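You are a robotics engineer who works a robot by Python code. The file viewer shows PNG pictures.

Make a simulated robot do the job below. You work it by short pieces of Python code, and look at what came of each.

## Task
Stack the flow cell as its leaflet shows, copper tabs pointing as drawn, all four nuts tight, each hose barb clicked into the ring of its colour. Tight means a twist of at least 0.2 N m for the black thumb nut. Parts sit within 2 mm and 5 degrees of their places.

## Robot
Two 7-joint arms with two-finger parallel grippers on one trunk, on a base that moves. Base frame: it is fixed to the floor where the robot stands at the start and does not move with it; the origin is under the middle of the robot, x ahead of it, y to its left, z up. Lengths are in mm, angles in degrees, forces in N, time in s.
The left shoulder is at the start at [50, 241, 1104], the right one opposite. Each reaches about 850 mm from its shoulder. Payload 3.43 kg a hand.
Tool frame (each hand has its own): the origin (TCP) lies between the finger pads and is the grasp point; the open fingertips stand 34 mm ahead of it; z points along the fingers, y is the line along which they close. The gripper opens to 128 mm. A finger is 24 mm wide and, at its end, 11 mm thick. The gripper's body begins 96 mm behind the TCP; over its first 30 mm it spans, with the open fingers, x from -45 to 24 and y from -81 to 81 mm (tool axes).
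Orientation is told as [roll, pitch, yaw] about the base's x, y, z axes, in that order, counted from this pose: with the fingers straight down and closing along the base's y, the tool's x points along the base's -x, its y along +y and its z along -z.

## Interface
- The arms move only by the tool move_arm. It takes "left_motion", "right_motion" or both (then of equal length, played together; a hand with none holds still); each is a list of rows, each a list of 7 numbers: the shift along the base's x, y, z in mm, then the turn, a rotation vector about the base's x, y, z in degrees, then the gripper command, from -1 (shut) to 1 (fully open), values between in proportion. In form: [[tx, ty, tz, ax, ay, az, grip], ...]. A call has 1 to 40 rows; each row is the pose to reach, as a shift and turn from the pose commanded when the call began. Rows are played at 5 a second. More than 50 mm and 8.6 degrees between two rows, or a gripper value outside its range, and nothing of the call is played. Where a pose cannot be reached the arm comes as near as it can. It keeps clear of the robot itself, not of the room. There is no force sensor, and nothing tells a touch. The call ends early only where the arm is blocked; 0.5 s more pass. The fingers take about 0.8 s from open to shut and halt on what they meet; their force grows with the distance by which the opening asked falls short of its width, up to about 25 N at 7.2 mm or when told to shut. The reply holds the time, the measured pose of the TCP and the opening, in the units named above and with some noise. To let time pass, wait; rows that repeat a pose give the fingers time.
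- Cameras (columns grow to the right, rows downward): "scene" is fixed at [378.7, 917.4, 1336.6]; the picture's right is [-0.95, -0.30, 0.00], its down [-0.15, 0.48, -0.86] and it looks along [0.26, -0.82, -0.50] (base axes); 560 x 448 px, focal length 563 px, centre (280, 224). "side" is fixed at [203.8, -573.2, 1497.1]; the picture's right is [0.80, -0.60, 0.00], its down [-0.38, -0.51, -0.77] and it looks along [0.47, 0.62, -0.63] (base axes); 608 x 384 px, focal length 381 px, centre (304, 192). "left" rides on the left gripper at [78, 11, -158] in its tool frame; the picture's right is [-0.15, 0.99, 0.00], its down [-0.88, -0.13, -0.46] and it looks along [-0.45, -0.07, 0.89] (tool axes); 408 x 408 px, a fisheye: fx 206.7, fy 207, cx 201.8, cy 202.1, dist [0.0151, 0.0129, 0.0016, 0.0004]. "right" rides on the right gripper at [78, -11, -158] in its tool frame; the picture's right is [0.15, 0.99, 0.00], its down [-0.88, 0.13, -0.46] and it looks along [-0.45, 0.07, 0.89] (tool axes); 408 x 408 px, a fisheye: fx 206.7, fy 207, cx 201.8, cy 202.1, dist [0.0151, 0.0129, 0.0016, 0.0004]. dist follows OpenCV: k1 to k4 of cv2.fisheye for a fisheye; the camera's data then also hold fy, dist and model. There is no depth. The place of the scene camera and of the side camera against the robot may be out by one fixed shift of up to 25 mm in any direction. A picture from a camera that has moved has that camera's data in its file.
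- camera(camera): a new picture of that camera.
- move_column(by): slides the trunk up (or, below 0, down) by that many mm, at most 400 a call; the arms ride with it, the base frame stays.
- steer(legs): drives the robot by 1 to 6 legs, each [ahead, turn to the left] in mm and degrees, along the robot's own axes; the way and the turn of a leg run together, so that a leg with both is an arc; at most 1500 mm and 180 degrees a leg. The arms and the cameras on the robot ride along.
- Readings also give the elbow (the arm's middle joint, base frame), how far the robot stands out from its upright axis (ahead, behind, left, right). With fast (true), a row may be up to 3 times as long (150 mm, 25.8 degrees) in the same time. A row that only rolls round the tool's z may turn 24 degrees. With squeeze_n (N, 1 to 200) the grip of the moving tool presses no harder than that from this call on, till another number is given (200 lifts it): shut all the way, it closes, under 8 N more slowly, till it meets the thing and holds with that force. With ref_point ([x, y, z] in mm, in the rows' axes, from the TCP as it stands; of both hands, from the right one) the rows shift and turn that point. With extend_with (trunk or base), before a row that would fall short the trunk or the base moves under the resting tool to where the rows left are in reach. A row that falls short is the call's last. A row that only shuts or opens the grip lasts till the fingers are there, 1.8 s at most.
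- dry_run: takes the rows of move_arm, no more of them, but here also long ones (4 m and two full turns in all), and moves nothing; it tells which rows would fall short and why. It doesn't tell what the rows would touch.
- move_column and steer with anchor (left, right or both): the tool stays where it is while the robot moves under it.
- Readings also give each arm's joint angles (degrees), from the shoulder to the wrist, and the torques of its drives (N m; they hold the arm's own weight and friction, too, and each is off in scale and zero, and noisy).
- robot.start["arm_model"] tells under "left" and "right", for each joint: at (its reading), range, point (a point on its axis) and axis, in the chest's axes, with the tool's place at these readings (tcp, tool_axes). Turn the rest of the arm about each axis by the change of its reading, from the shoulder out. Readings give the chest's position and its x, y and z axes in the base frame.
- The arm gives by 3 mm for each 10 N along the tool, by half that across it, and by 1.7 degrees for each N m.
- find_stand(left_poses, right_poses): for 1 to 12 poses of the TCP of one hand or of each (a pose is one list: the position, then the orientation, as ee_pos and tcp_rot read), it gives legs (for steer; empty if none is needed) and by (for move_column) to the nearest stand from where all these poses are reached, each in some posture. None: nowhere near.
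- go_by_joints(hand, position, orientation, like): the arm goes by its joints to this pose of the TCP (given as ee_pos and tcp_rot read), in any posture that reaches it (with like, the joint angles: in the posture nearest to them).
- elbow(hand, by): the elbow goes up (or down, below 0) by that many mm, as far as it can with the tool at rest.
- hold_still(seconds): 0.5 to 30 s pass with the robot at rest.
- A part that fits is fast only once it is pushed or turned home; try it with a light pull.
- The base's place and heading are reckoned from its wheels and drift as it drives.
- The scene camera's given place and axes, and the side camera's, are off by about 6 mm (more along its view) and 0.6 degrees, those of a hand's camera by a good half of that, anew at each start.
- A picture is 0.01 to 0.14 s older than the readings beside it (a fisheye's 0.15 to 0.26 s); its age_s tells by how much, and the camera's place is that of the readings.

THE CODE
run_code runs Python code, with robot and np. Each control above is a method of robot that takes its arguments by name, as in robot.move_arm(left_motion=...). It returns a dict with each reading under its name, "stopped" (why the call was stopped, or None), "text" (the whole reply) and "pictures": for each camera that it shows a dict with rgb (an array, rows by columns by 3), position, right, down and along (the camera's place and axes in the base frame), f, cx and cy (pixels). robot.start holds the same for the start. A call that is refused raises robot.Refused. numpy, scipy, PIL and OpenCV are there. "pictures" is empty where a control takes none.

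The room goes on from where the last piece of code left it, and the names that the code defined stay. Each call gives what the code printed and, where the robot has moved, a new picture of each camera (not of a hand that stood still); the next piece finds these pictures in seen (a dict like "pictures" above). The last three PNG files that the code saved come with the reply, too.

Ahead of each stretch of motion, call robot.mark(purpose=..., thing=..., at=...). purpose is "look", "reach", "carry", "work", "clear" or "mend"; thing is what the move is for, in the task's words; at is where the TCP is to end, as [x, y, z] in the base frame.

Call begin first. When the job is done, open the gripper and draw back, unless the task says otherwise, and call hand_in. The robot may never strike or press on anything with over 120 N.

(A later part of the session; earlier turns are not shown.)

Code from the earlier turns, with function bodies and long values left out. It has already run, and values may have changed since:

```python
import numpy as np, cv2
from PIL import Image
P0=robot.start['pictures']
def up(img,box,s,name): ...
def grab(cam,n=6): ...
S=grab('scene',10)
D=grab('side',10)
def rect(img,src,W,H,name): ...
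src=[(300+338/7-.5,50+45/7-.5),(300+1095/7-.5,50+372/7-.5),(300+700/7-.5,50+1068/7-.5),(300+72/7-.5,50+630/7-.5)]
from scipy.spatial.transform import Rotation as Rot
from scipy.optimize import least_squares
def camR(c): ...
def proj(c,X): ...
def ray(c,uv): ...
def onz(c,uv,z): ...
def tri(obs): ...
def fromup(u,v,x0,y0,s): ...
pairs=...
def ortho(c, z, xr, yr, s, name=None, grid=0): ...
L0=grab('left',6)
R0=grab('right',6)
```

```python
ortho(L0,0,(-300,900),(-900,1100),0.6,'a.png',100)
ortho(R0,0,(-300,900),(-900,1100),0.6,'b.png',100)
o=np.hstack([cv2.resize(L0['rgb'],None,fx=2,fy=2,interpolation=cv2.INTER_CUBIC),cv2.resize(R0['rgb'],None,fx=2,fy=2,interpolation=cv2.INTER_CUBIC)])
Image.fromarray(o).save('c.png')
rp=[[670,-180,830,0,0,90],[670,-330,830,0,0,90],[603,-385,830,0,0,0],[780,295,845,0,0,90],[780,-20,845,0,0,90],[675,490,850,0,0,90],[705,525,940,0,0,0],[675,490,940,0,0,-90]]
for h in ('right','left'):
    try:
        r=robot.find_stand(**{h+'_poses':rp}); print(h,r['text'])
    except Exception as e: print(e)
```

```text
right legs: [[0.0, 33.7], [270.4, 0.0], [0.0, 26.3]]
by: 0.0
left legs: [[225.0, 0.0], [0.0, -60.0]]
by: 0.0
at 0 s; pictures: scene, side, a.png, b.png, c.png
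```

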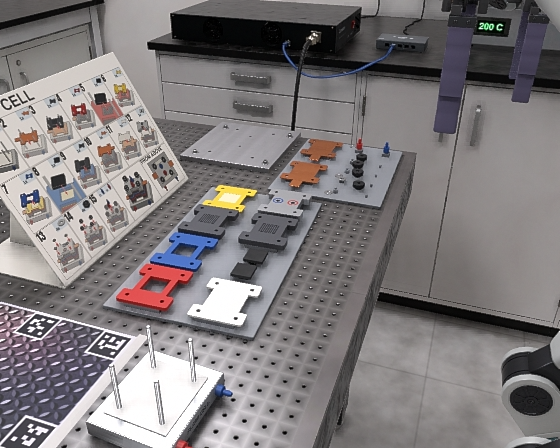

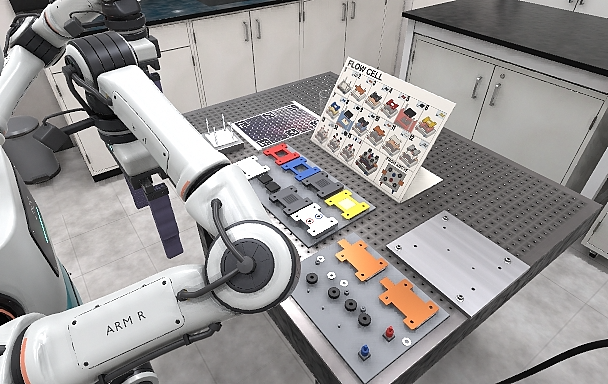

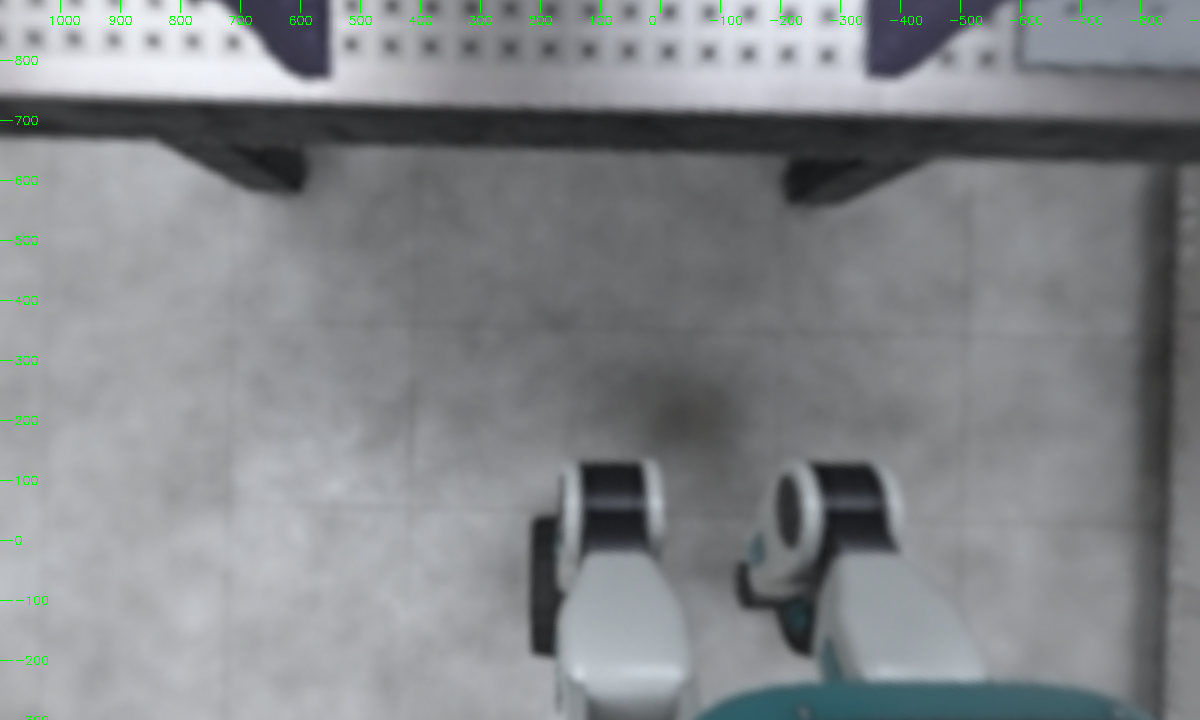

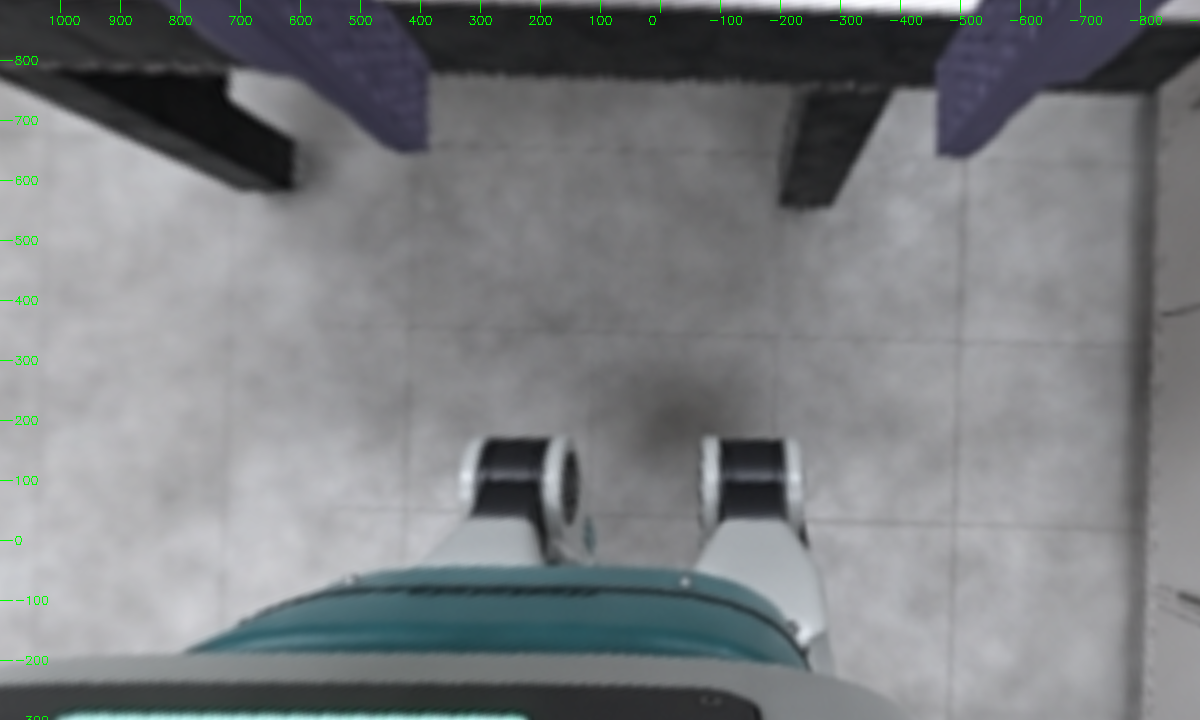

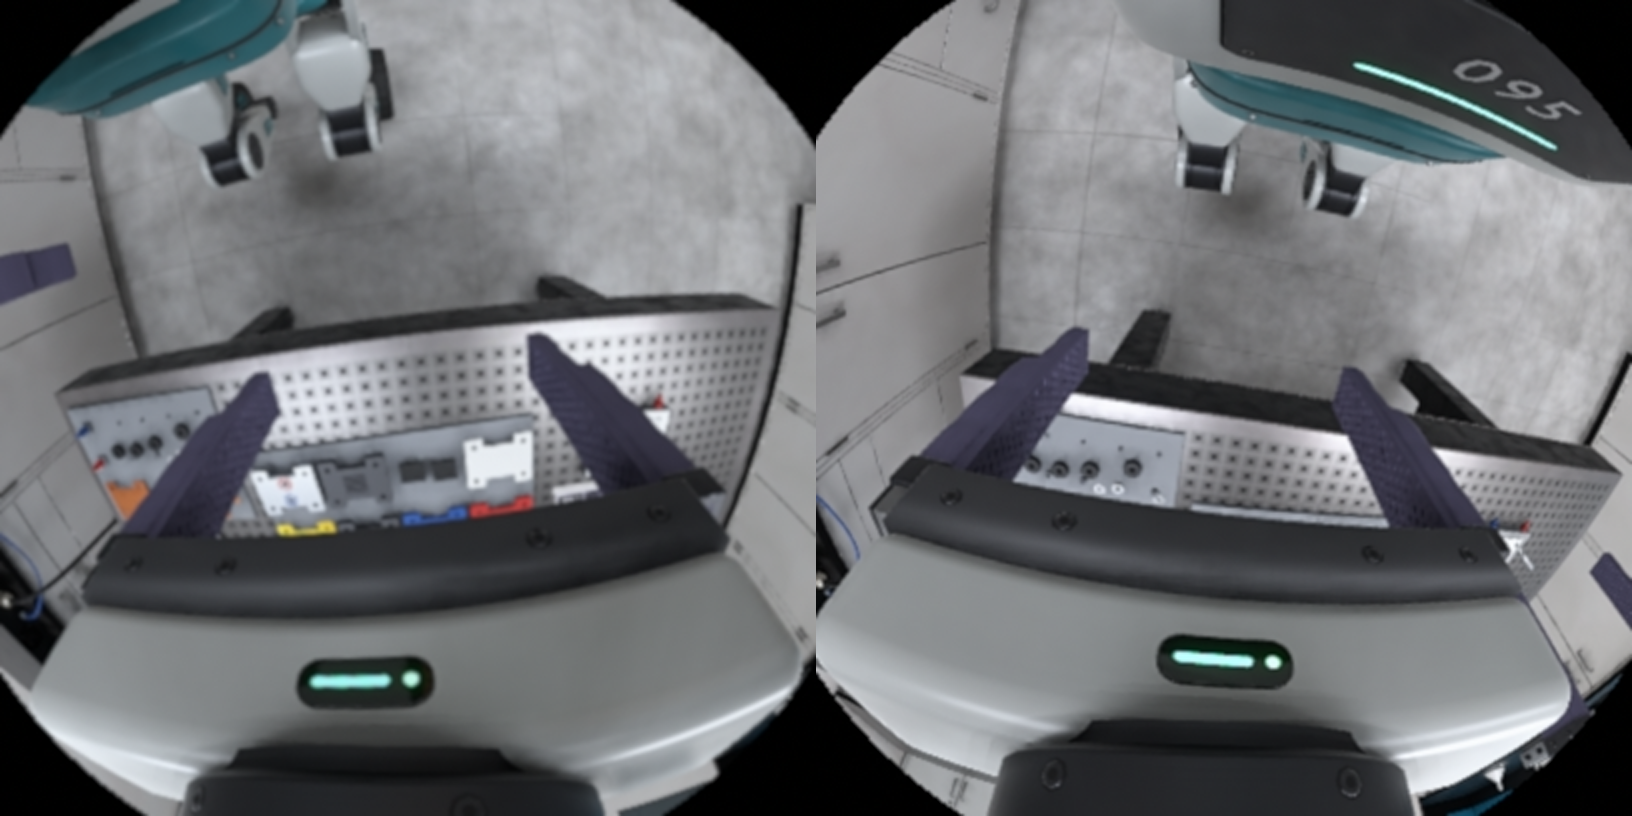

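```python
print('screwL',tri([(L0,np.array([232,52])/2),(R0,np.array([1432-816,160])/2)]))
print('screwR',tri([(L0,np.array([80,107])/2),(R0,np.array([1252-816,117])/2)]))
print('kneeL',tri([(L0,np.array([355,153])/2),(R0,np.array([1332-816,212])/2)]))
print('kneeR',tri([(L0,np.array([232,182])/2),(R0,np.array([1203-816,189])/2)]))
print('table corner',tri([(L0,np.array([58,393])/2),(R0,np.array([962-816,374])/2)]))
print('table corner L',tri([(L0,np.array([777,307])/2),(R0,np.array([1620-816,472])/2)]))
AM=robot.start['arm_model']
R_HOME=np.diag([-1.,1,-1])
def rpy2R(rpy): return Rot.from_euler('xyz',rpy,degrees=True).as_matrix()@R_HOME
def R2rpy(R): return Rot.from_matrix(R@R_HOME.T).as_euler('xyz',degrees=True)
def fk(hand,q,full=False):
    m=AM[hand]; R=np.eye(3); t=np.zeros(3); pts=[]; axs=[]
    for i in range(7):
        a=np.array(m['axis'][i]); a=a/np.linalg.norm(a); p=np.array(m['point'][i])
        pts.append(R@p+t); axs.append(R@a)
        Ri=Rot.from_rotvec(a*np.radians(q[i]-m['at'][i])).as_matrix()
        t=R@(p-Ri@p)+t; R=R@Ri
    P=R@np.array(m['tcp'])+t; RR=R@np.array(m['tool_axes']).T
    return (P,RR,np.array(pts),np.array(axs)) if full else (P,RR)
def ik(hand,P,R,q0,w=0.02):
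    rg=np.array(AM[hand]['range']); mid=rg.mean(1); hw=(rg[:,1]-rg[:,0])/2
    def f(q):
        p,r=fk(hand,q)
        return np.r_[p-P,200*Rot.from_matrix(r@R.T).as_rotvec(),w*50*((q-mid)/hw)**3]
    s=least_squares(f,np.clip(q0,rg[:,0]+.1,rg[:,1]-.1),bounds=(rg[:,0],rg[:,1]),max_nfev=60)
    return s.x,np.linalg.norm(s.fun[:6])
def instand(st,P,rpy):
    x,y,h,zc=st; Rz=Rot.from_euler('z',h,degrees=True).as_matrix()
    return Rz.T@(np.array(P)-[x,y,zc]),Rz.T@rpy2R(rpy)
poses={'cu2':([680,-335,830],90),'cu2b':([680,-335,830],-90),'cu1':([680,-185,830],90),'w4':([610,-388,830],0),'redb':([590,-355,840],0),'blueb':([525,-355,840],0),'red':([790,290,840],90),'yel':([790,-25,840],90),'white':([670,290,840],90),'felt':([670,190,840],90),'cell':([680,490,860],90),'cellhi':([680,490,940],90),'cellhi-':([680,490,940],-90),'rodfar':([715,520,930],0),'rodnear':([650,525,930],0)}
for hand,st in [('right',(290,330,0,1104)),('right',(290,300,10,1104)),('right',(270,280,25,1104)),('right',(250,230,40,1104)),('left',(290,-130,0,1104)),('left',(270,-80,-25,1104))]:
    print(hand,st)
    for k,(P,yaw) in poses.items():
        p,r=instand(st,P,[0,0,yaw]); q,e=ik(hand,p,r,np.array(AM[hand]['at']))
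        pts=fk(hand,q,True)[2]
        print('  %-8s'%k,np.round(q),round(e,1),'d=%.0f'%np.linalg.norm(pts[5]-pts[1]))
```

```text
screwL (array([136.72,  75.72, 907.6 ]), [array([-0. , -0.4]), array([-0.3,  0.3])])
screwR (array([142.54, -79.32, 936.38]), [array([0.1, 1.5]), array([ 0.9, -1.8])])
kneeL (array([187.76, 126.24, 418.85]), [array([ 0.1, -0.8]), array([-0.4,  0.6])])
kneeR (array([ 189.6 , -129.34,  443.49]), [array([ 0.1, -1. ]), array([-0.5,  0.9])])
table corner (array([ 463.2 , -423.89,  780.69]), [array([ 0.2, -0.9]), array([-0.5,  1. ])])
table corner L (array([486.79, 787.83, 787.42]), [array([-0.1,  0.2]), array([ 0.1, -0.1])])
right (290, 330, 0, 1104)
  cu2      [  67.   63. -147.    2. -164.  -90. -158.] 120.7 d=611
  cu2b     [  75.   81.  -79.   62.  -90.   85. -110.] 0.0 d=545
  cu1      [ 115.   66. -147.  126. -132.   78. -172.] 178.3 d=312
  w4       [   8.  106.  -38.   89.  -90.   59. -172.] 77.4 d=464
  redb     [  23.  108.  -49.   95.  -90.   64. -172.] 65.9 d=441
  blueb    [  30.  117.  -63.  104.  -90.   56. -172.] 69.0 d=407
  red      [ 112.   11. -124.  101.  -90.   57. -172.] 70.3 d=418
  yel      [ 122.   45. -147.  119. -117.   57. -172.] 125.4 d=345
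  white    [ 101.   19. -107.  114.  -90.   75. -172.] 23.8 d=367
  felt     [ 124.   25. -134.  127.  -90.   53. -172.] 39.0 d=306
  cell     [  94.  -13.  -96.   79.  -90.   83. -172.] 30.0 d=496
  cellhi   [  96.  -13.  -83.   78.  -90.   95. -172.] 33.1 d=499
  cellhi-  [107. -16. -97.  67. -70.  86.  -8.] 0.0 d=531
  rodfar   [  99.  -23.  -90.   51.  -81.   91. -105.] 5.5 d=567
  rodnear  [106. -23. -95.  64. -72.  87. -94.] 0.0 d=539
right (290, 300, 10, 1104)
  cu2      [ -44.  137.  -52.   76. -160.  -49. -156.] 0.0 d=506
  cu2b     [  57.  101.  -73.   76.  -80.   77. -106.] 0.0 d=506
  cu1      [ 116.   77. -147.  133. -130.   90. -172.] 176.6 d=281
  w4       [  42.  116.  -75.   96.  -90.   57. -172.] 71.2 d=437
  redb     [  49.  119.  -78.  103.  -90.   62. -172.] 61.0 d=412
  blueb    [  41.  129.  -83.  111.  -90.   49. -172.] 66.1 d=377
  red      [ 108.   22. -118.  103.  -90.   66. -172.] 53.7 d=411
  yel      [ 124.   56. -147.  124. -114.   67. -172.] 117.5 d=320
  white    [  96.   28. -101.  115.  -90.   80. -172.] 4.4 d=360
  felt     [ 116.   40. -125.  130.  -90.   66. -172.] 21.0 d=295
  cell     [  92.   -8.  -93.   78.  -90.   86. -172.] 14.8 d=500
  cellhi   [  94.   -8.  -82.   77.  -90.   98. -172.] 16.8 d=504
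  cellhi-  [108.  -9. -98.  71. -70.  86.  -1.] 0.0 d=520
  rodfar   [ 103.  -17.  -97.   53.  -74.   89. -100.] 0.0 d=563
  rodnear  [106. -16. -96.  67. -72.  86. -88.] 0.0 d=531
right (270, 280, 25, 1104)
  cu2      [ -30.  128.  -77.   79. -153.  -48. -165.] 0.0 d=495
  cu2b     [  45.  121.  -87.   79.  -58.   60. -114.] 0.0 d=495
  cu1      [ -26.  145.  -65.  111. -158.  -29. -154.] 0.0 d=377
  w4       [  52.  132.  -96.  100.  -90.   50. -172.] 76.6 d=424
  redb     [  55.  136.  -95.  106.  -90.   54. -172.] 67.7 d=398
  blueb    [  39.  142. -103.  114.  -90.   33. -172.] 72.6 d=364
  red      [ 109.   40. -120.  108.  -90.   70. -172.] 40.4 d=389
  yel      [ 128.   76. -147.  128. -115.   84. -172.] 125.6 d=303
  white    [  96.   45. -102.  123.  -91.   81. -167.] 0.0 d=328
  felt     [ 125.   57. -136.  136.  -90.   67. -172.] 10.0 d=268
  cell     [  95.    8.  -98.   83.  -84.   83. -171.] 0.0 d=485
  cellhi   [ 101.    8.  -92.   81.  -79.   92. -172.] 0.0 d=490
  cellhi-  [ 109.    7. -102.   81.  -70.   84.    6.] 0.0 d=490
  rodfar   [ 104.    1. -101.   66.  -73.   87.  -92.] 0.0 d=533
  rodnear  [ 107.   -0. -100.   77.  -72.   84.  -81.] 0.0 d=504
right (250, 230, 40, 1104)
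  cu2      [ -12.  124. -103.   85. -147.  -47. -172.] 0.0 d=477
  cu2b     [  58.  137. -104.   85.  -59.   58. -114.] 0.0 d=477
  cu1      [ -15.  141.  -86.  116. -152.  -27. -162.] 0.0 d=355
  w4       [  57.  147. -110.  104.  -90.   45. -172.] 76.1 d=409
  redb     [  46.  147. -111.  110.  -85.   39. -172.] 69.3 d=383
  blueb    [  30.  147. -125.  118.  -88.    9. -172.] 72.5 d=349
  red      [ 110.   55. -121.  110.  -90.   74. -172.] 29.4 d=381
  yel      [ -26.  147.  -53.  113. -164.  -28. -124.] 19.6 d=370
  white    [  93.   58. -100.  126.  -93.   83. -162.] 0.0 d=312
  felt     [  87.   81.  -94.  138.  -95.   86. -172.] 0.0 d=255
  cell     [  95.   21.  -99.   85.  -84.   83. -167.] 0.0 d=476
  cellhi   [ 104.   21.  -97.   84.  -77.   90. -168.] 0.0 d=481
  cellhi-  [ 108.   20. -103.   84.  -72.   85.   11.] 0.0 d=481
  rodfar   [ 105.   15. -103.   70.  -74.   87.  -87.] 0.0 d=523
  rodnear  [ 106.   13. -102.   79.  -73.   85.  -76.] 0.0 d=497
left (290, -130, 0, 1104)
  cu2      [ 84. -23. -90.  59.  84. -87. 172.] 8.2 d=551
  cu2b     [ 84. -23. -90.  59.  84. -87.  -8.] 8.2 d=551
  cu1      [ 114.   -5. -122.   92.  117.  -58.  172.] 0.0 d=452
  w4       [ 81. -23. -90.  72.  81. -82.  95.] 38.2 d=518
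  redb     [ 84. -23. -90.  75.  83. -87.  98.] 17.5 d=507
  blueb    [ 81. -23. -90.  86.  81. -87. 109.] 24.8 d=472
  red      [ 87.  62. -90.  82.  89. -87. 110.] 0.0 d=485
  yel      [ 92.  25. -98.  87.  93. -83. 151.] 0.0 d=471
  white    [ 72.  83. -76. 112.  87. -87. 119.] 0.0 d=376
  felt     [ 84.  72. -88. 120.  86. -87. 138.] 0.0 d=340
  cell     [ 73.  85. -73.  75.  88. -90.  80.] 0.0 d=509
  cellhi   [  97.   83.  -84.   73.   87. -102.   79.] 0.0 d=514
  cellhi-  [  97.   83.  -84.   73.   87. -102. -101.] 0.0 d=514
  rodfar   [100.  74. -91.  56.  87. -99. -19.] 0.0 d=558
  rodnear  [  85.   87.  -73.   71.   86. -102.  -17.] 0.0 d=521
left (270, -80, -25, 1104)
  cu2      [ 115.  -14. -137.   69.  139.  -57.  172.] 0.0 d=525
  cu2b     [ 89.  -1. -96.  69.  91. -84.   5.] 0.0 d=524
  cu1      [ 130.    2. -147.  105.  137.  -39.  172.] 1.9 d=404
  w4       [ 87. -13. -94.  62.  89. -86. 101.] 0.0 d=542
  redb     [ 91.  -8. -96.  77.  92. -84. 109.] 0.0 d=504
  blueb    [ 91. -12. -96.  82.  92. -84. 119.] 0.0 d=485
  red      [ 42. 103. -55. 103.  97. -75. 117.] 0.0 d=412
  yel      [ 89.  56. -94. 106.  88. -86. 165.] 0.0 d=400
  white    [ 52. 123. -74. 127.  96. -65. 121.] 0.0 d=307
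  felt     [ 40. 111. -57. 136.  91. -69. 145.] 0.0 d=265
  cell     [ 61. 125. -84.  91. 107. -72.  79.] 0.0 d=456
  cellhi   [ 59. 128. -71.  89. 108. -84.  79.] 0.0 d=462
  cellhi-  [  61.  128.  -71.   89.  108.  -85. -101.] 0.0 d=462
  rodfar   [ 54. 120. -69.  76. 110. -83. -17.] 0.0 d=505
  rodnear  [ 63. 131. -77.  86. 108. -84. -19.] 0.0 d=473
at 0 s; pictures: none, as the robot has not moved
```

```python
print('leaflet TR',tri([(S,fromup(565,58,0,40,5)),(D,fromup(1095,372,300,50,7))]))
print('leaflet BR',tri([(S,fromup(942,690,0,40,5)),(D,fromup(700,1068,300,50,7))]))
print('leaflet BL',tri([(S,fromup(325,1238,0,40,5)),(D,fromup(72,630,300,50,7))]))
print('baseboard left', onz(L0,[[400,105],[396,165],[385,215]],0))
print('stool', onz(D,[[30,135],[30,165],[70,120]],0), onz(D,[[30,135],[30,165]],450))
print('table bottom',tri([(L0,np.array([90,372])/2),(R0,np.array([995-816,350])/2)]))
def toolpose(r,hand): return np.array(r[hand+'_ee_pos'],float), rpy2R(r[hand+'_tcp_rot'])
P,R=toolpose(robot.start,'right')
print(R.T@(P0['right']['position']-P), R.T@camR(P0['right']))
def draw(c,pts,box,s,name,col=(0,255,0)):
    x0,y0,x1,y1=box
    o=cv2.resize(c['rgb'][y0:y1,x0:x1],None,fx=s,fy=s,interpolation=cv2.INTER_CUBIC)
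    if len(pts):
      for u,v in proj(c,pts):
        cv2.drawMarker(o,(int(round((u-x0+.5)*s-.5)),int(round((v-y0+.5)*s-.5))),col,cv2.MARKER_CROSS,9,1)
    if name: Image.fromarray(o).save(name)
    return o
pts=[P+R@np.array([x,y,z]) for x in(-12,12) for y in(-75,-64,64,75) for z in (34,0,-30)]
draw(R0,pts,(40,140,360,290),5,'a.png')
up(D['rgb'],(0,0,304,250),4,'b.png')
```

```text
leaflet TR (array([1056.7 ,  -90.66, 1059.49]), [array([0.6, 1.1]), array([ 0.4, -0.9])])
leaflet BR (array([909.68, -87.78, 798.08]), [array([0.8, 0.9]), array([ 0.5, -0.7])])
leaflet BL (array([919.43, 334.97, 795.46]), [array([2.4, 2.3]), array([ 0.8, -1.2])])
baseboard left [[ 341.92 1796.34    0.  ]
 [ 857.8  1838.43    0.  ]
 [1370.15 1854.22    0.  ]]
stool [[  57.77 2689.48    0.  ]
 [  -4.7  2242.21    0.  ]
 [ 352.73 2760.31    0.  ]] [[ 101.66 1708.78  450.  ]
 [  57.97 1395.95  450.  ]]
table bottom (array([ 462.4 , -418.29,  688.84]), [array([ 0.3, -1.2]), array([-0.7,  1.3])])
[  77.38  -12.06 -159.22] [[ 0.15 -0.88 -0.45]
 [ 0.99  0.13  0.07]
 [ 0.   -0.46  0.89]]
at 0 s; pictures: a.png, b.png
```

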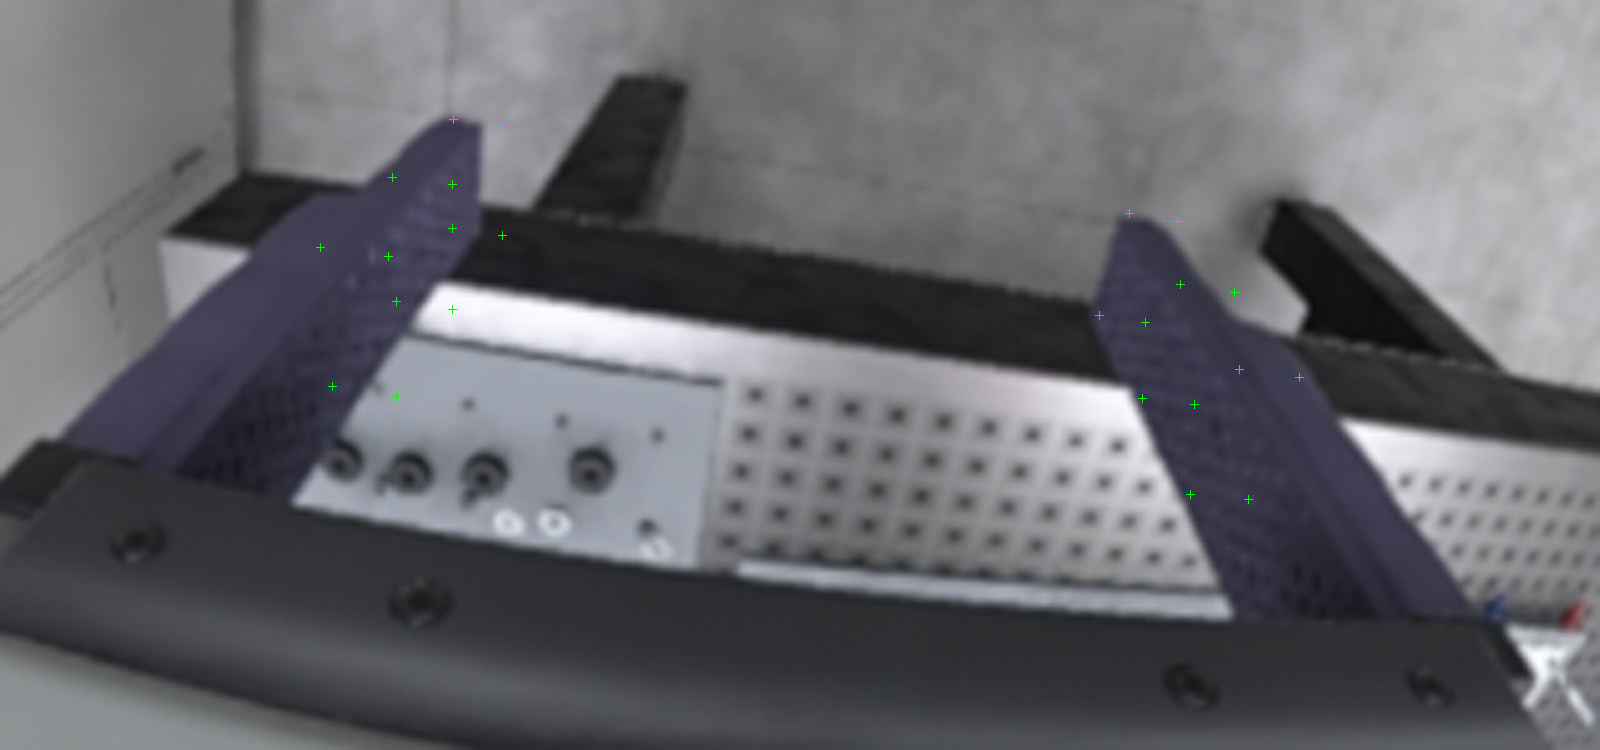

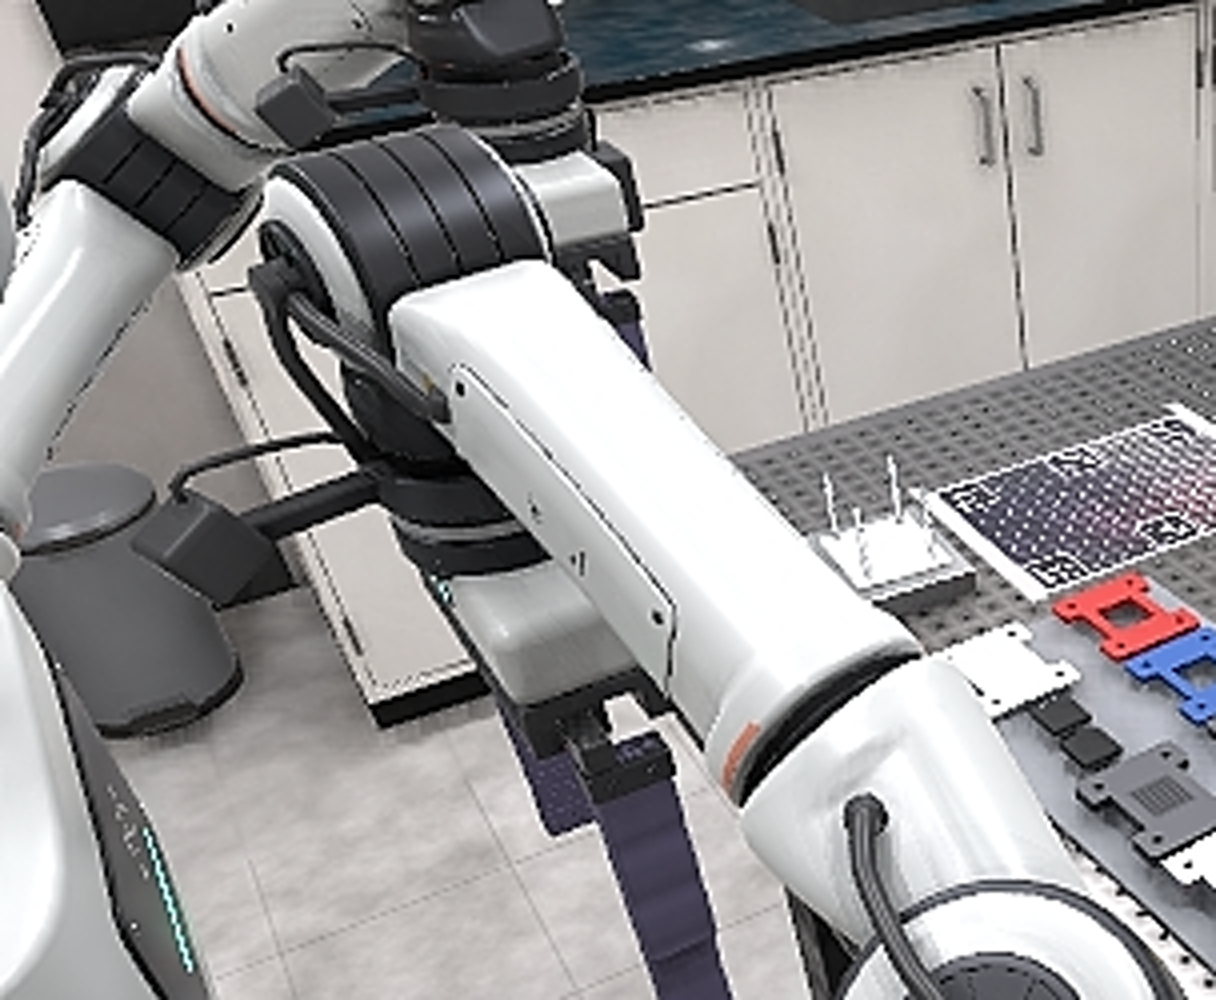

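```python
for i in range(5):
    r=robot.camera(camera='right'); p=r['pictures']['right']
    print({k:v for k,v in r.items() if k not in('pictures',)}, p['position'],p['along'],p['right'])
import inspect
poses2={'cu2':([680,-335,830],-90),'w4':([610,-388,830],-90),'blueb':([525,-355,840],-90),'nut1':([550,-160,830],-90),'red':([790,290,840],-90),'yel':([790,-25,840],-90),'felt':([670,190,840],-90),'end':([672,-25,860],-90),'cell':([680,490,860],-90),'rodfar':([715,520,930],-90),'rodnear':([650,525,930],-90)}
for st in [(270,290,10,1104),(260,270,15,1104),(250,260,20,1104),(240,240,25,1104),(240,220,30,1104)]:
    print(st)
    q=np.array([90,40,-90,90,-90,90,-30.])
    for k,(P,yaw) in poses2.items():
        p,r=instand(st,P,[0,0,yaw]); qq,e=ik('right',p,r,q,w=0.2)
        pts=fk('right',qq,True)[2]
        print('  %-8s'%k,np.round(qq),round(e,1),'d=%.0f'%np.linalg.norm(pts[5]-pts[1]),'elbow',np.round(pts[3]))
```

```text
{'stopped': None, 'text': 'taken', 'taken': ''} [ 216.5  -93.6 1250.6] [ 0.45  0.07 -0.89] [-0.15  0.99  0.  ]
{'stopped': None, 'text': 'taken', 'taken': ''} [ 216.5  -93.6 1250.6] [ 0.45  0.07 -0.89] [-0.15  0.99  0.  ]
{'stopped': None, 'text': 'taken', 'taken': ''} [ 216.5  -93.6 1250.6] [ 0.45  0.07 -0.89] [-0.15  0.99  0.  ]
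{'stopped': None, 'text': 'taken', 'taken': ''} [ 216.5  -93.6 1250.6] [ 0.45  0.07 -0.89] [-0.15  0.99  0.  ]
{'stopped': None, 'text': 'taken', 'taken': ''} [ 216.5  -93.6 1250.6] [ 0.45  0.07 -0.89] [-0.15  0.99  0.  ]
(270, 290, 10, 1104)
  cu2      [  10.  105.  -39.   75.  -66.   67. -107.] 0.1 d=510 elbow [  54. -544.   70.]
  w4       [  32.  109.  -66.   73.  -63.   66. -118.] 0.1 d=515 elbow [  11. -540.   76.]
  blueb    [  49.  124.  -83.   93.  -67.   62. -116.] 0.2 d=448 elbow [ -69. -508.  106.]
  nut1     [ 48. 124. -74. 130. -85.  60. -72.] 0.6 d=294 elbow [ -63. -509.  110.]
  red      [  94.   21. -101.   82.  -85.   81.  -20.] 0.1 d=487 elbow [ 345. -336.   18.]
  yel      [ 88.  68. -92.  96. -91.  86. -52.] 0.2 d=438 elbow [ 183. -522.   -6.]
  felt     [  95.   46. -101.  121.  -91.   82.   -5.] 0.2 d=336 elbow [ 280. -449.   16.]
  end      [ 72.  86. -73. 124. -92.  90. -42.] 0.3 d=323 elbow [  92. -549.   -7.]
  cell     [ 95. -11. -98.  66. -82.  84.  -3.] 0.7 d=534 elbow [ 349. -161.   22.]
  rodfar   [101. -20. -96.  44. -76.  90. -16.] 1.7 d=580 elbow [ 329. -115.   53.]
  rodnear  [104. -18. -96.  60. -73.  87.  -3.] 1.2 d=548 elbow [ 329. -125.   69.]
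(260, 270, 15, 1104)
  cu2      [  25.  110.  -58.   79.  -64.   64. -105.] 0.1 d=495 elbow [  22. -539.   84.]
  w4       [  41.  115.  -78.   78.  -62.   63. -117.] 0.1 d=500 elbow [ -22. -530.   88.]
  blueb    [  50.  131.  -89.   97.  -65.   59. -115.] 0.3 d=434 elbow [ -92. -490.  120.]
  nut1     [ 51. 129. -80. 133. -86.  59. -70.] 0.8 d=280 elbow [ -88. -494.  116.]
  red      [  94.   25. -101.   83.  -85.   81.  -18.] 0.1 d=484 elbow [ 338. -356.   17.]
  yel      [ 85.  74. -89.  99. -92.  86. -50.] 0.2 d=427 elbow [ 156. -533.   -9.]
  felt     [  94.   49. -101.  122.  -91.   82.   -2.] 0.2 d=332 elbow [ 269. -461.   13.]
  end      [ -6. 110.  -7. 126. -81.  68. -41.] 0.3 d=311 elbow [  80. -534.  100.]
  cell     [ 95.  -9. -99.  65. -82.  84.  -3.] 0.6 d=537 elbow [ 353. -175.   22.]
  rodfar   [101. -18. -96.  42. -76.  91. -15.] 1.6 d=584 elbow [ 334. -127.   51.]
  rodnear  [104. -16. -97.  58. -73.  88.  -2.] 1.0 d=553 elbow [ 335. -137.   67.]
(250, 260, 20, 1104)
  cu2      [  35.  114.  -71.   81.  -62.   62. -106.] 0.1 d=490 elbow [  -7. -532.   93.]
  w4       [  46.  120.  -87.   79.  -60.   62. -118.] 0.2 d=497 elbow [ -49. -520.   96.]
  blueb    [  46.  135.  -94.   98.  -58.   53. -120.] 0.5 d=432 elbow [ -98. -474.  143.]
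  nut1     [ 52. 135. -84. 134. -85.  56. -71.] 1.0 d=275 elbow [-109. -475.  129.]
  red      [  94.   31. -101.   85.  -86.   81.  -16.] 0.1 d=476 elbow [ 326. -384.   15.]
  yel      [ 79.  80. -83. 101. -93.  87. -49.] 0.2 d=418 elbow [ 123. -543.  -11.]
  felt     [  93.   54. -100.  124.  -92.   83.   -1.] 0.3 d=324 elbow [ 247. -481.    8.]
  end      [ 11. 111. -25. 128. -81.  68. -40.] 0.4 d=303 elbow [  48. -534.  104.]
  cell     [ 95.  -3. -99.  67. -81.  83.  -1.] 0.5 d=532 elbow [ 357. -203.   25.]
  rodfar   [101. -12. -98.  45. -75.  90. -13.] 1.1 d=579 elbow [ 344. -156.   54.]
  rodnear  [104. -11. -98.  60. -73.  87.  -1.] 0.8 d=549 elbow [ 343. -163.   69.]
(240, 240, 25, 1104)
  cu2      [  41.  119.  -80.   84.  -61.   60. -105.] 0.1 d=479 elbow [ -34. -522.  103.]
  w4       [  48.  125.  -93.   82.  -57.   59. -118.] 0.3 d=486 elbow [ -72. -505.  109.]
  blueb    [  37.  139.  -99.  100.  -47.   45. -126.] 0.6 d=422 elbow [ -87. -459.  174.]
  nut1     [ 48. 140. -87. 136. -84.  51. -70.] 1.3 d=264 elbow [-117. -455.  151.]
  red      [  94.   35. -101.   86.  -86.   82.  -15.] 0.1 d=473 elbow [ 315. -403.   14.]
  yel      [ 70.  85. -73. 103. -93.  87. -47.] 0.2 d=409 elbow [  96. -548.  -11.]
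  felt     [ 92.  58. -98. 124. -93.  84.   2.] 0.3 d=320 elbow [ 232. -493.    5.]
  end      [ 22. 112. -37. 130. -81.  67. -38.] 0.5 d=293 elbow [  24. -532.  105.]
  cell     [  95.   -0. -100.   66.  -81.   83.   -0.] 0.4 d=534 elbow [ 359. -221.   25.]
  rodfar   [101.  -9. -98.  44. -76.  91. -13.] 1.0 d=581 elbow [ 348. -173.   53.]
  rodnear  [103.  -8. -99.  58. -73.  88.  -0.] 0.7 d=552 elbow [ 347. -179.   67.]
(240, 220, 30, 1104)
  cu2      [  43.  125.  -88.   89.  -59.   56. -106.] 0.2 d=464 elbow [ -62. -505.  120.]
  w4       [  45.  131.  -99.   86.  -50.   53. -122.] 0.4 d=473 elbow [ -86. -487.  133.]
  blueb    [  31.  142. -107.  103.  -34.   38. -136.] 0.8 d=411 elbow [ -76. -445.  197.]
  nut1     [ 32. 146. -89. 139. -78.  34. -73.] 1.7 d=250 elbow [ -81. -430.  209.]
  red      [  94.   40. -100.   89.  -87.   82.  -11.] 0.1 d=463 elbow [ 300. -425.   12.]
  yel      [ -7. 108. -12. 108. -78.  67. -45.] 0.1 d=392 elbow [  80. -538.   87.]
  felt     [ 91.  62. -97. 127. -93.  85.   5.] 0.4 d=309 elbow [ 215. -504.    1.]
  end      [ 35. 115. -50. 134. -83.  67. -35.] 0.7 d=276 elbow [  -8. -528.  105.]
  cell     [  95.    4. -100.   67.  -81.   83.    2.] 0.3 d=531 elbow [ 360. -241.   26.]
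  rodfar   [101.  -5. -99.  46. -75.  90. -10.] 0.8 d=577 elbow [ 352. -195.   55.]
  rodnear  [ 103.   -4. -100.   59.  -73.   88.    2.] 0.6 d=550 elbow [ 350. -198.   68.]
at 0 s; pictures: none, as the robot has not moved
```

```python
TR=np.array([1056.7,-90.66,1059.49]);BR=np.array([909.68,-87.78,798.08]);BL=np.array([919.43,334.97,795.46]);TL=TR+BL-BR
def plane_view(c,O,U,V,W,H):
    a,b=np.meshgrid(np.linspace(0,1,W),np.linspace(0,1,H))
    X=O+a[...,None]*U+b[...,None]*V
    uv=proj(c,X.reshape(-1,3)).astype(np.float32).reshape(H,W,2)
    return cv2.remap(c['rgb'],uv[...,0],uv[...,1],cv2.INTER_LANCZOS4)
o=plane_view(S,TL,TR-TL,BL-TL,1680,1188); Image.fromarray(o).save('a.png')
g=(255*(o/255.)**0.5).astype(np.uint8); Image.fromarray(g[130:850,500:1150]).resize((1300,1440)).save('b.png')
up(S['rgb'],(75,315,245,448),8,'c.png')
```

```text
at 0 s; pictures: a.png, b.png, c.png
```

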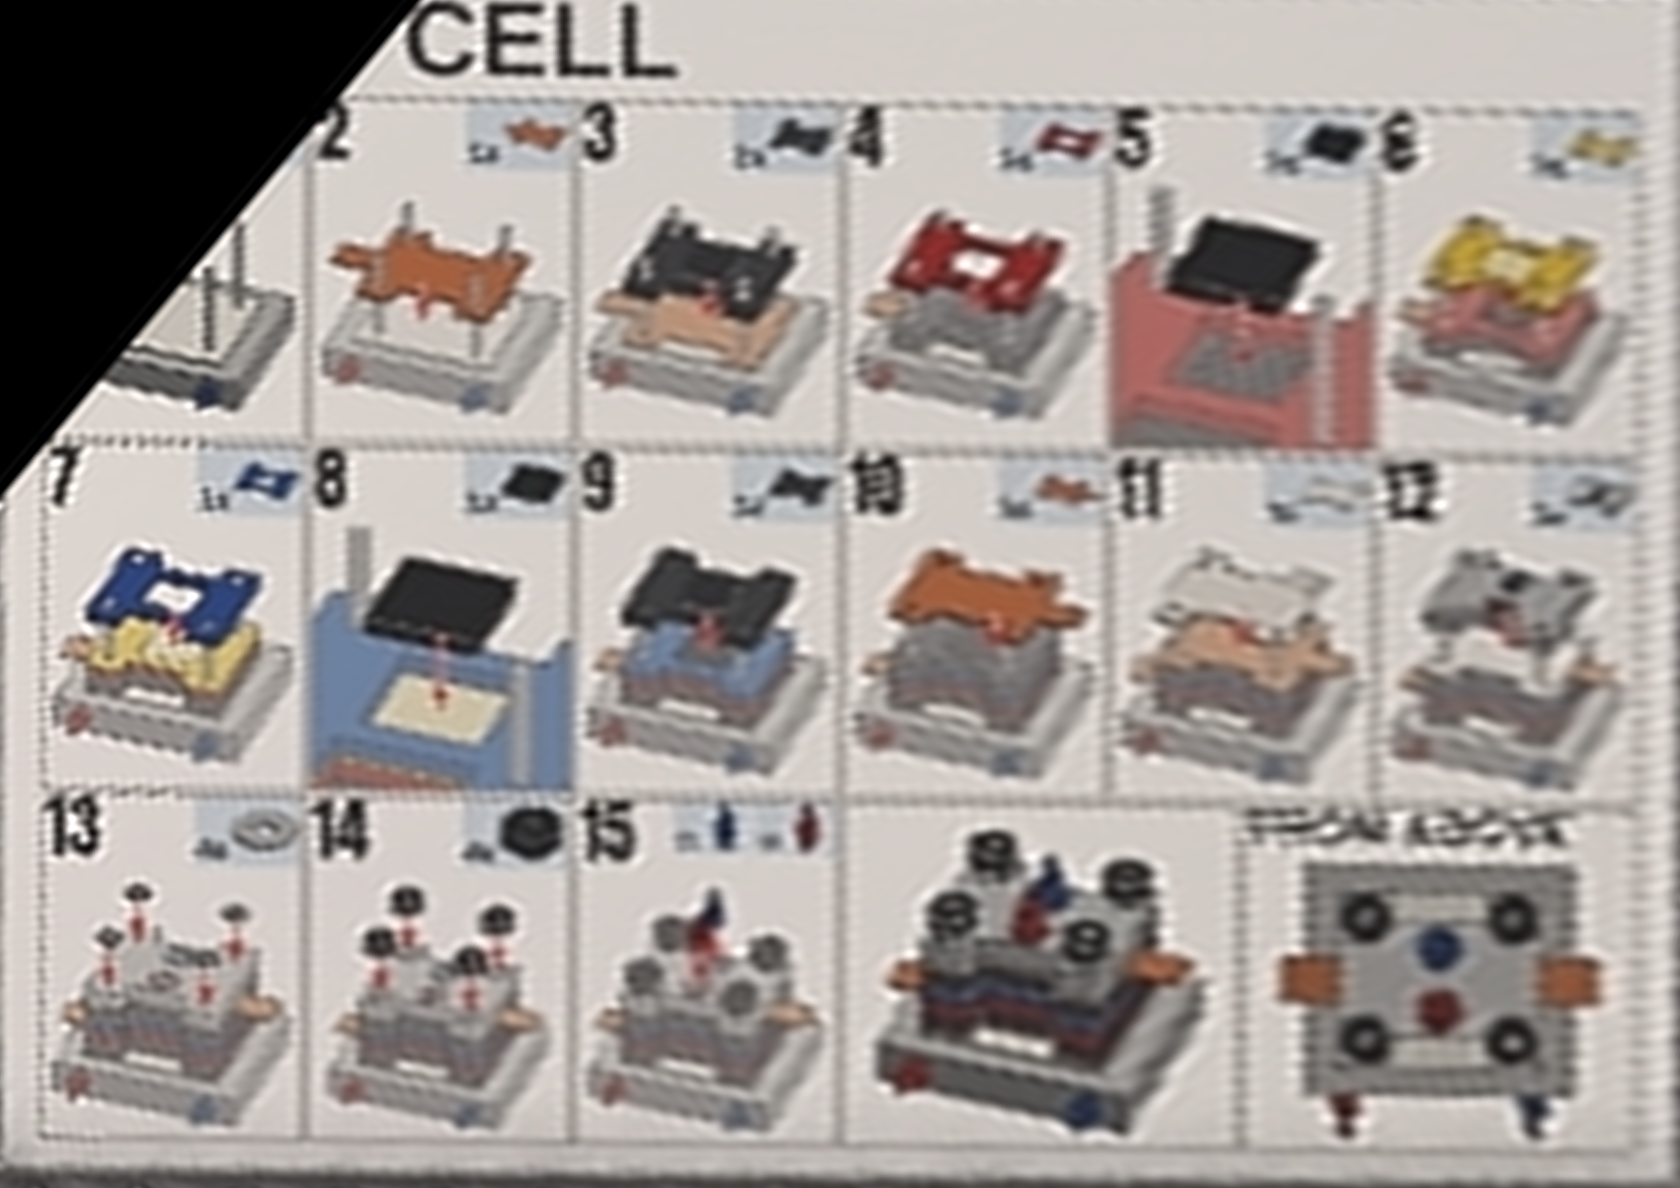

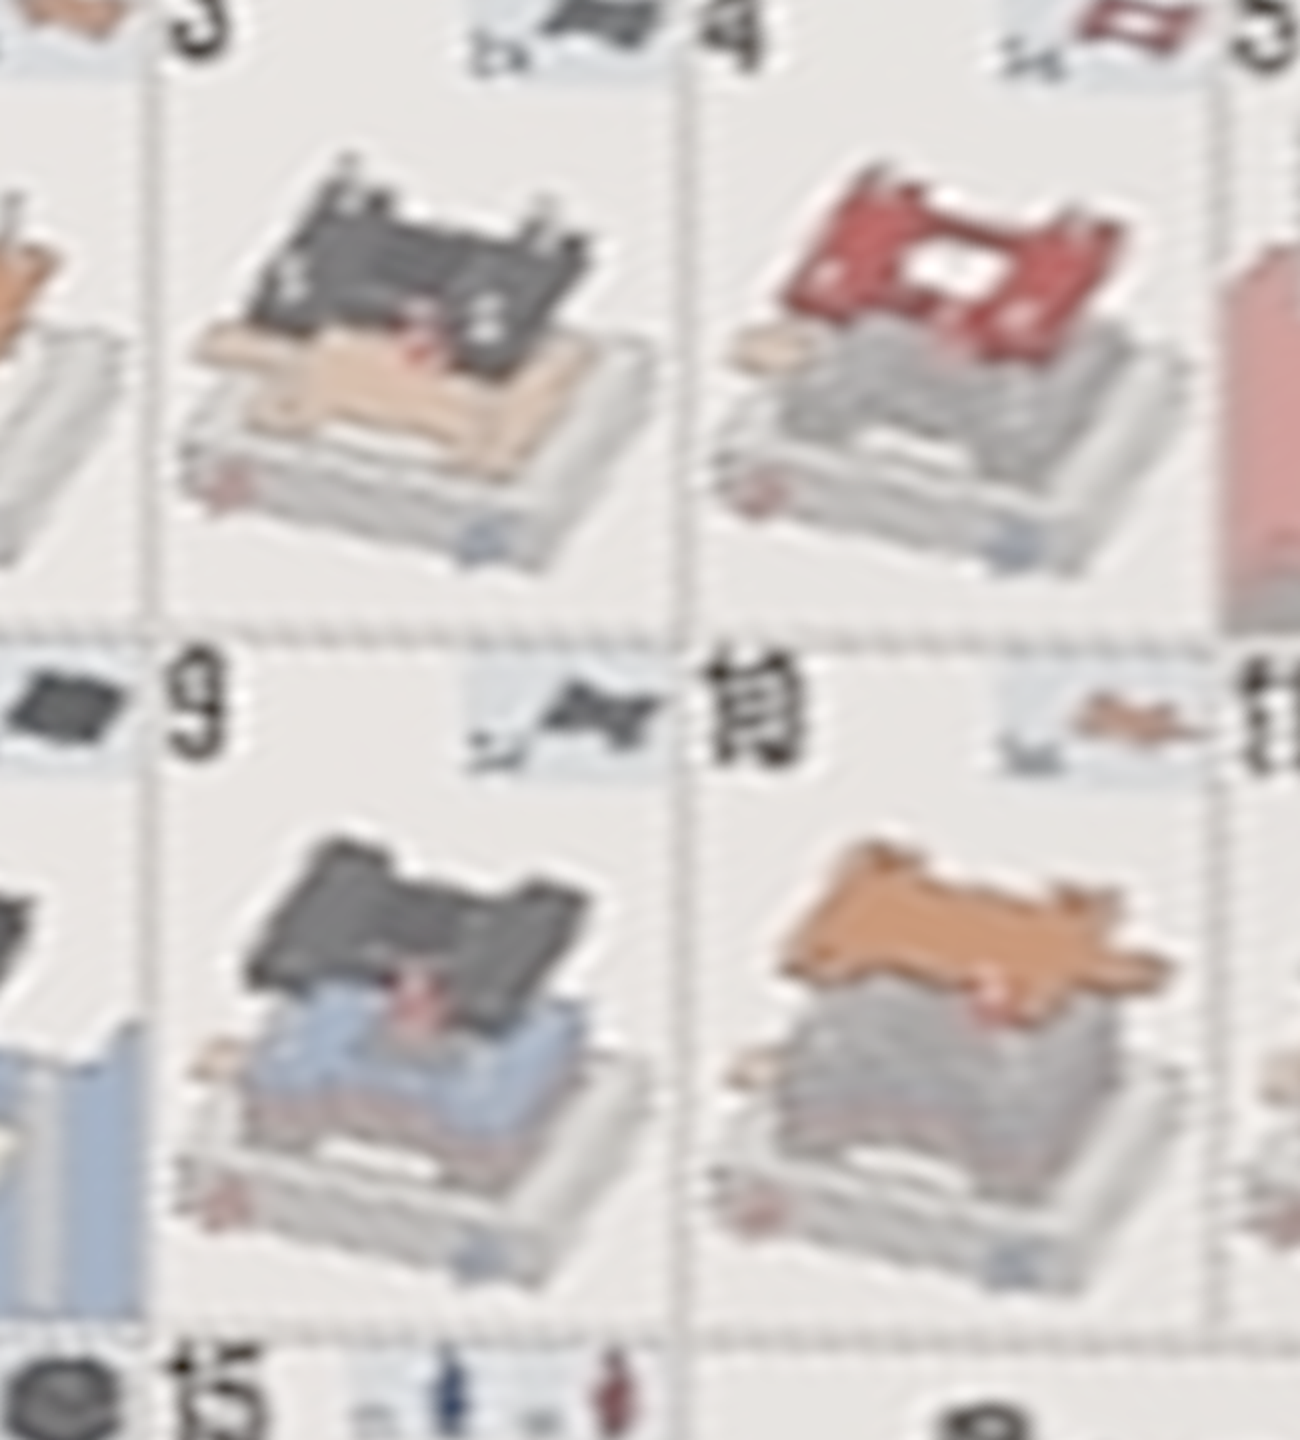

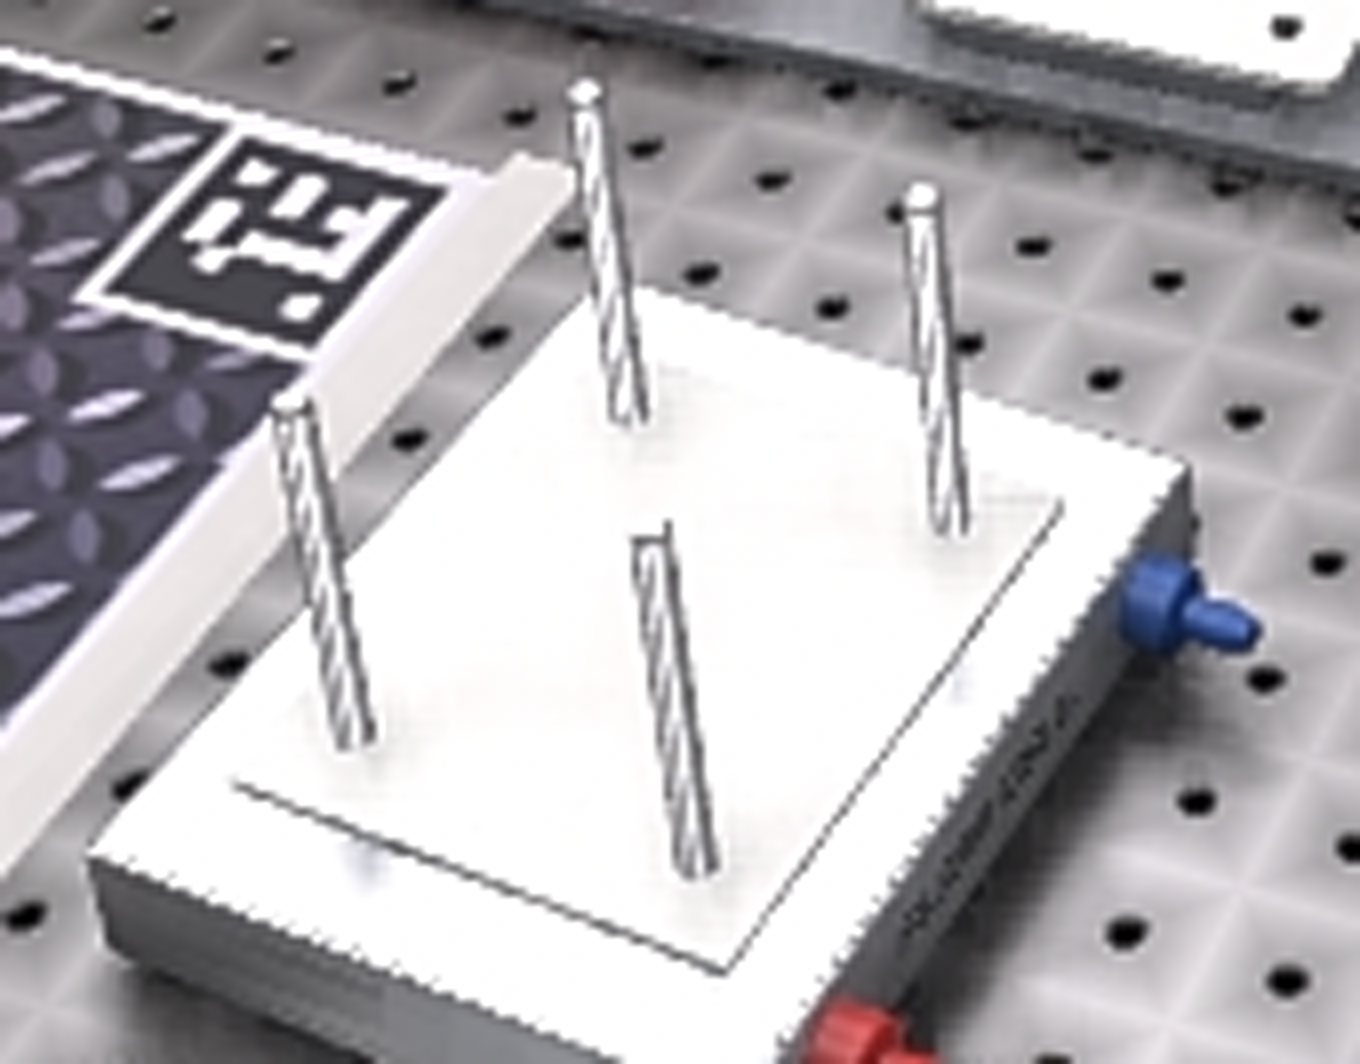

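```python
def simlegs(legs,s=(0,0,0)):
    x,y,h=s; out=[]
    for L,t in legs:
        for i in range(50):
            h+=t/100; x+=L/50*np.cos(np.radians(h)); y+=L/50*np.sin(np.radians(h)); h+=t/100
            out.append((x,y,h))
    return np.array(out)
th=88
s=least_squares(lambda v: simlegs([[v[0],th],[v[1],18-th]])[-1,:2]-[262,298],[200,200]).x
legs=[[float(s[0]),th],[float(s[1]),18-th]]; print(legs)
tr=simlegs(legs)
for c in [(145,-130),(190,-200),(0,-260)]:
    print(c,(tr[:,0]+c[0]*np.cos(np.radians(tr[:,2]))-c[1]*np.sin(np.radians(tr[:,2]))).max())
robot.mark(purpose='reach',thing='flow cell parts (stand at the bench)',at=[567,311,1091])
r=robot.steer(legs=legs); print(r['text'])
```

```text
[[211.30222514918026, 88], [220.321316298337, -70]]
(145, -130) 440.0754041315403
(190, -200) 504.50413697106836
(0, -260) 397.3396414249854
time: 7.1
left_ee_pos: [598.7, 585.4, 1129.4]
left_tcp_rot: [-0.1, 0.0, 16.0]
left_opening: 128.0
left_joint angles: [119.4, 40.6, -79.5, 96.6, 118.1, -115.2, 64.6]
left_joint torques: [12.99, -0.7, 5.24, -2.8, -0.07, 0.16, -0.04]
left_elbow: [409.3, 775.4, 1229.2]
right_ee_pos: [579.0, 291.6, 1092.6]
right_tcp_rot: [0.1, 0.0, 16.0]
right_opening: 128.0
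right_joint angles: [105.5, 23.3, -60.0, 113.6, -59.8, 115.2, -78.7]
right_joint torques: [9.21, -0.28, 6.61, -2.65, -0.04, 0.19, 0.01]
right_elbow: [684.7, 45.8, 1190.1]
trunk travel left (down, up): [-275.0, 126.0]
robot x, y, heading: [275.4, 292.6, 16.3]
stands out: [440.0, 280.0, 495.0, 414.0]
chest position: [274.0, 288.8, 1103.8]
chest axes: [[0.9606, 0.2779, 0.0001], [-0.2779, 0.9606, -0.0001], [-0.0001, 0.0001, 1.0]]
at 7 s; pictures: scene, right, left, side
```

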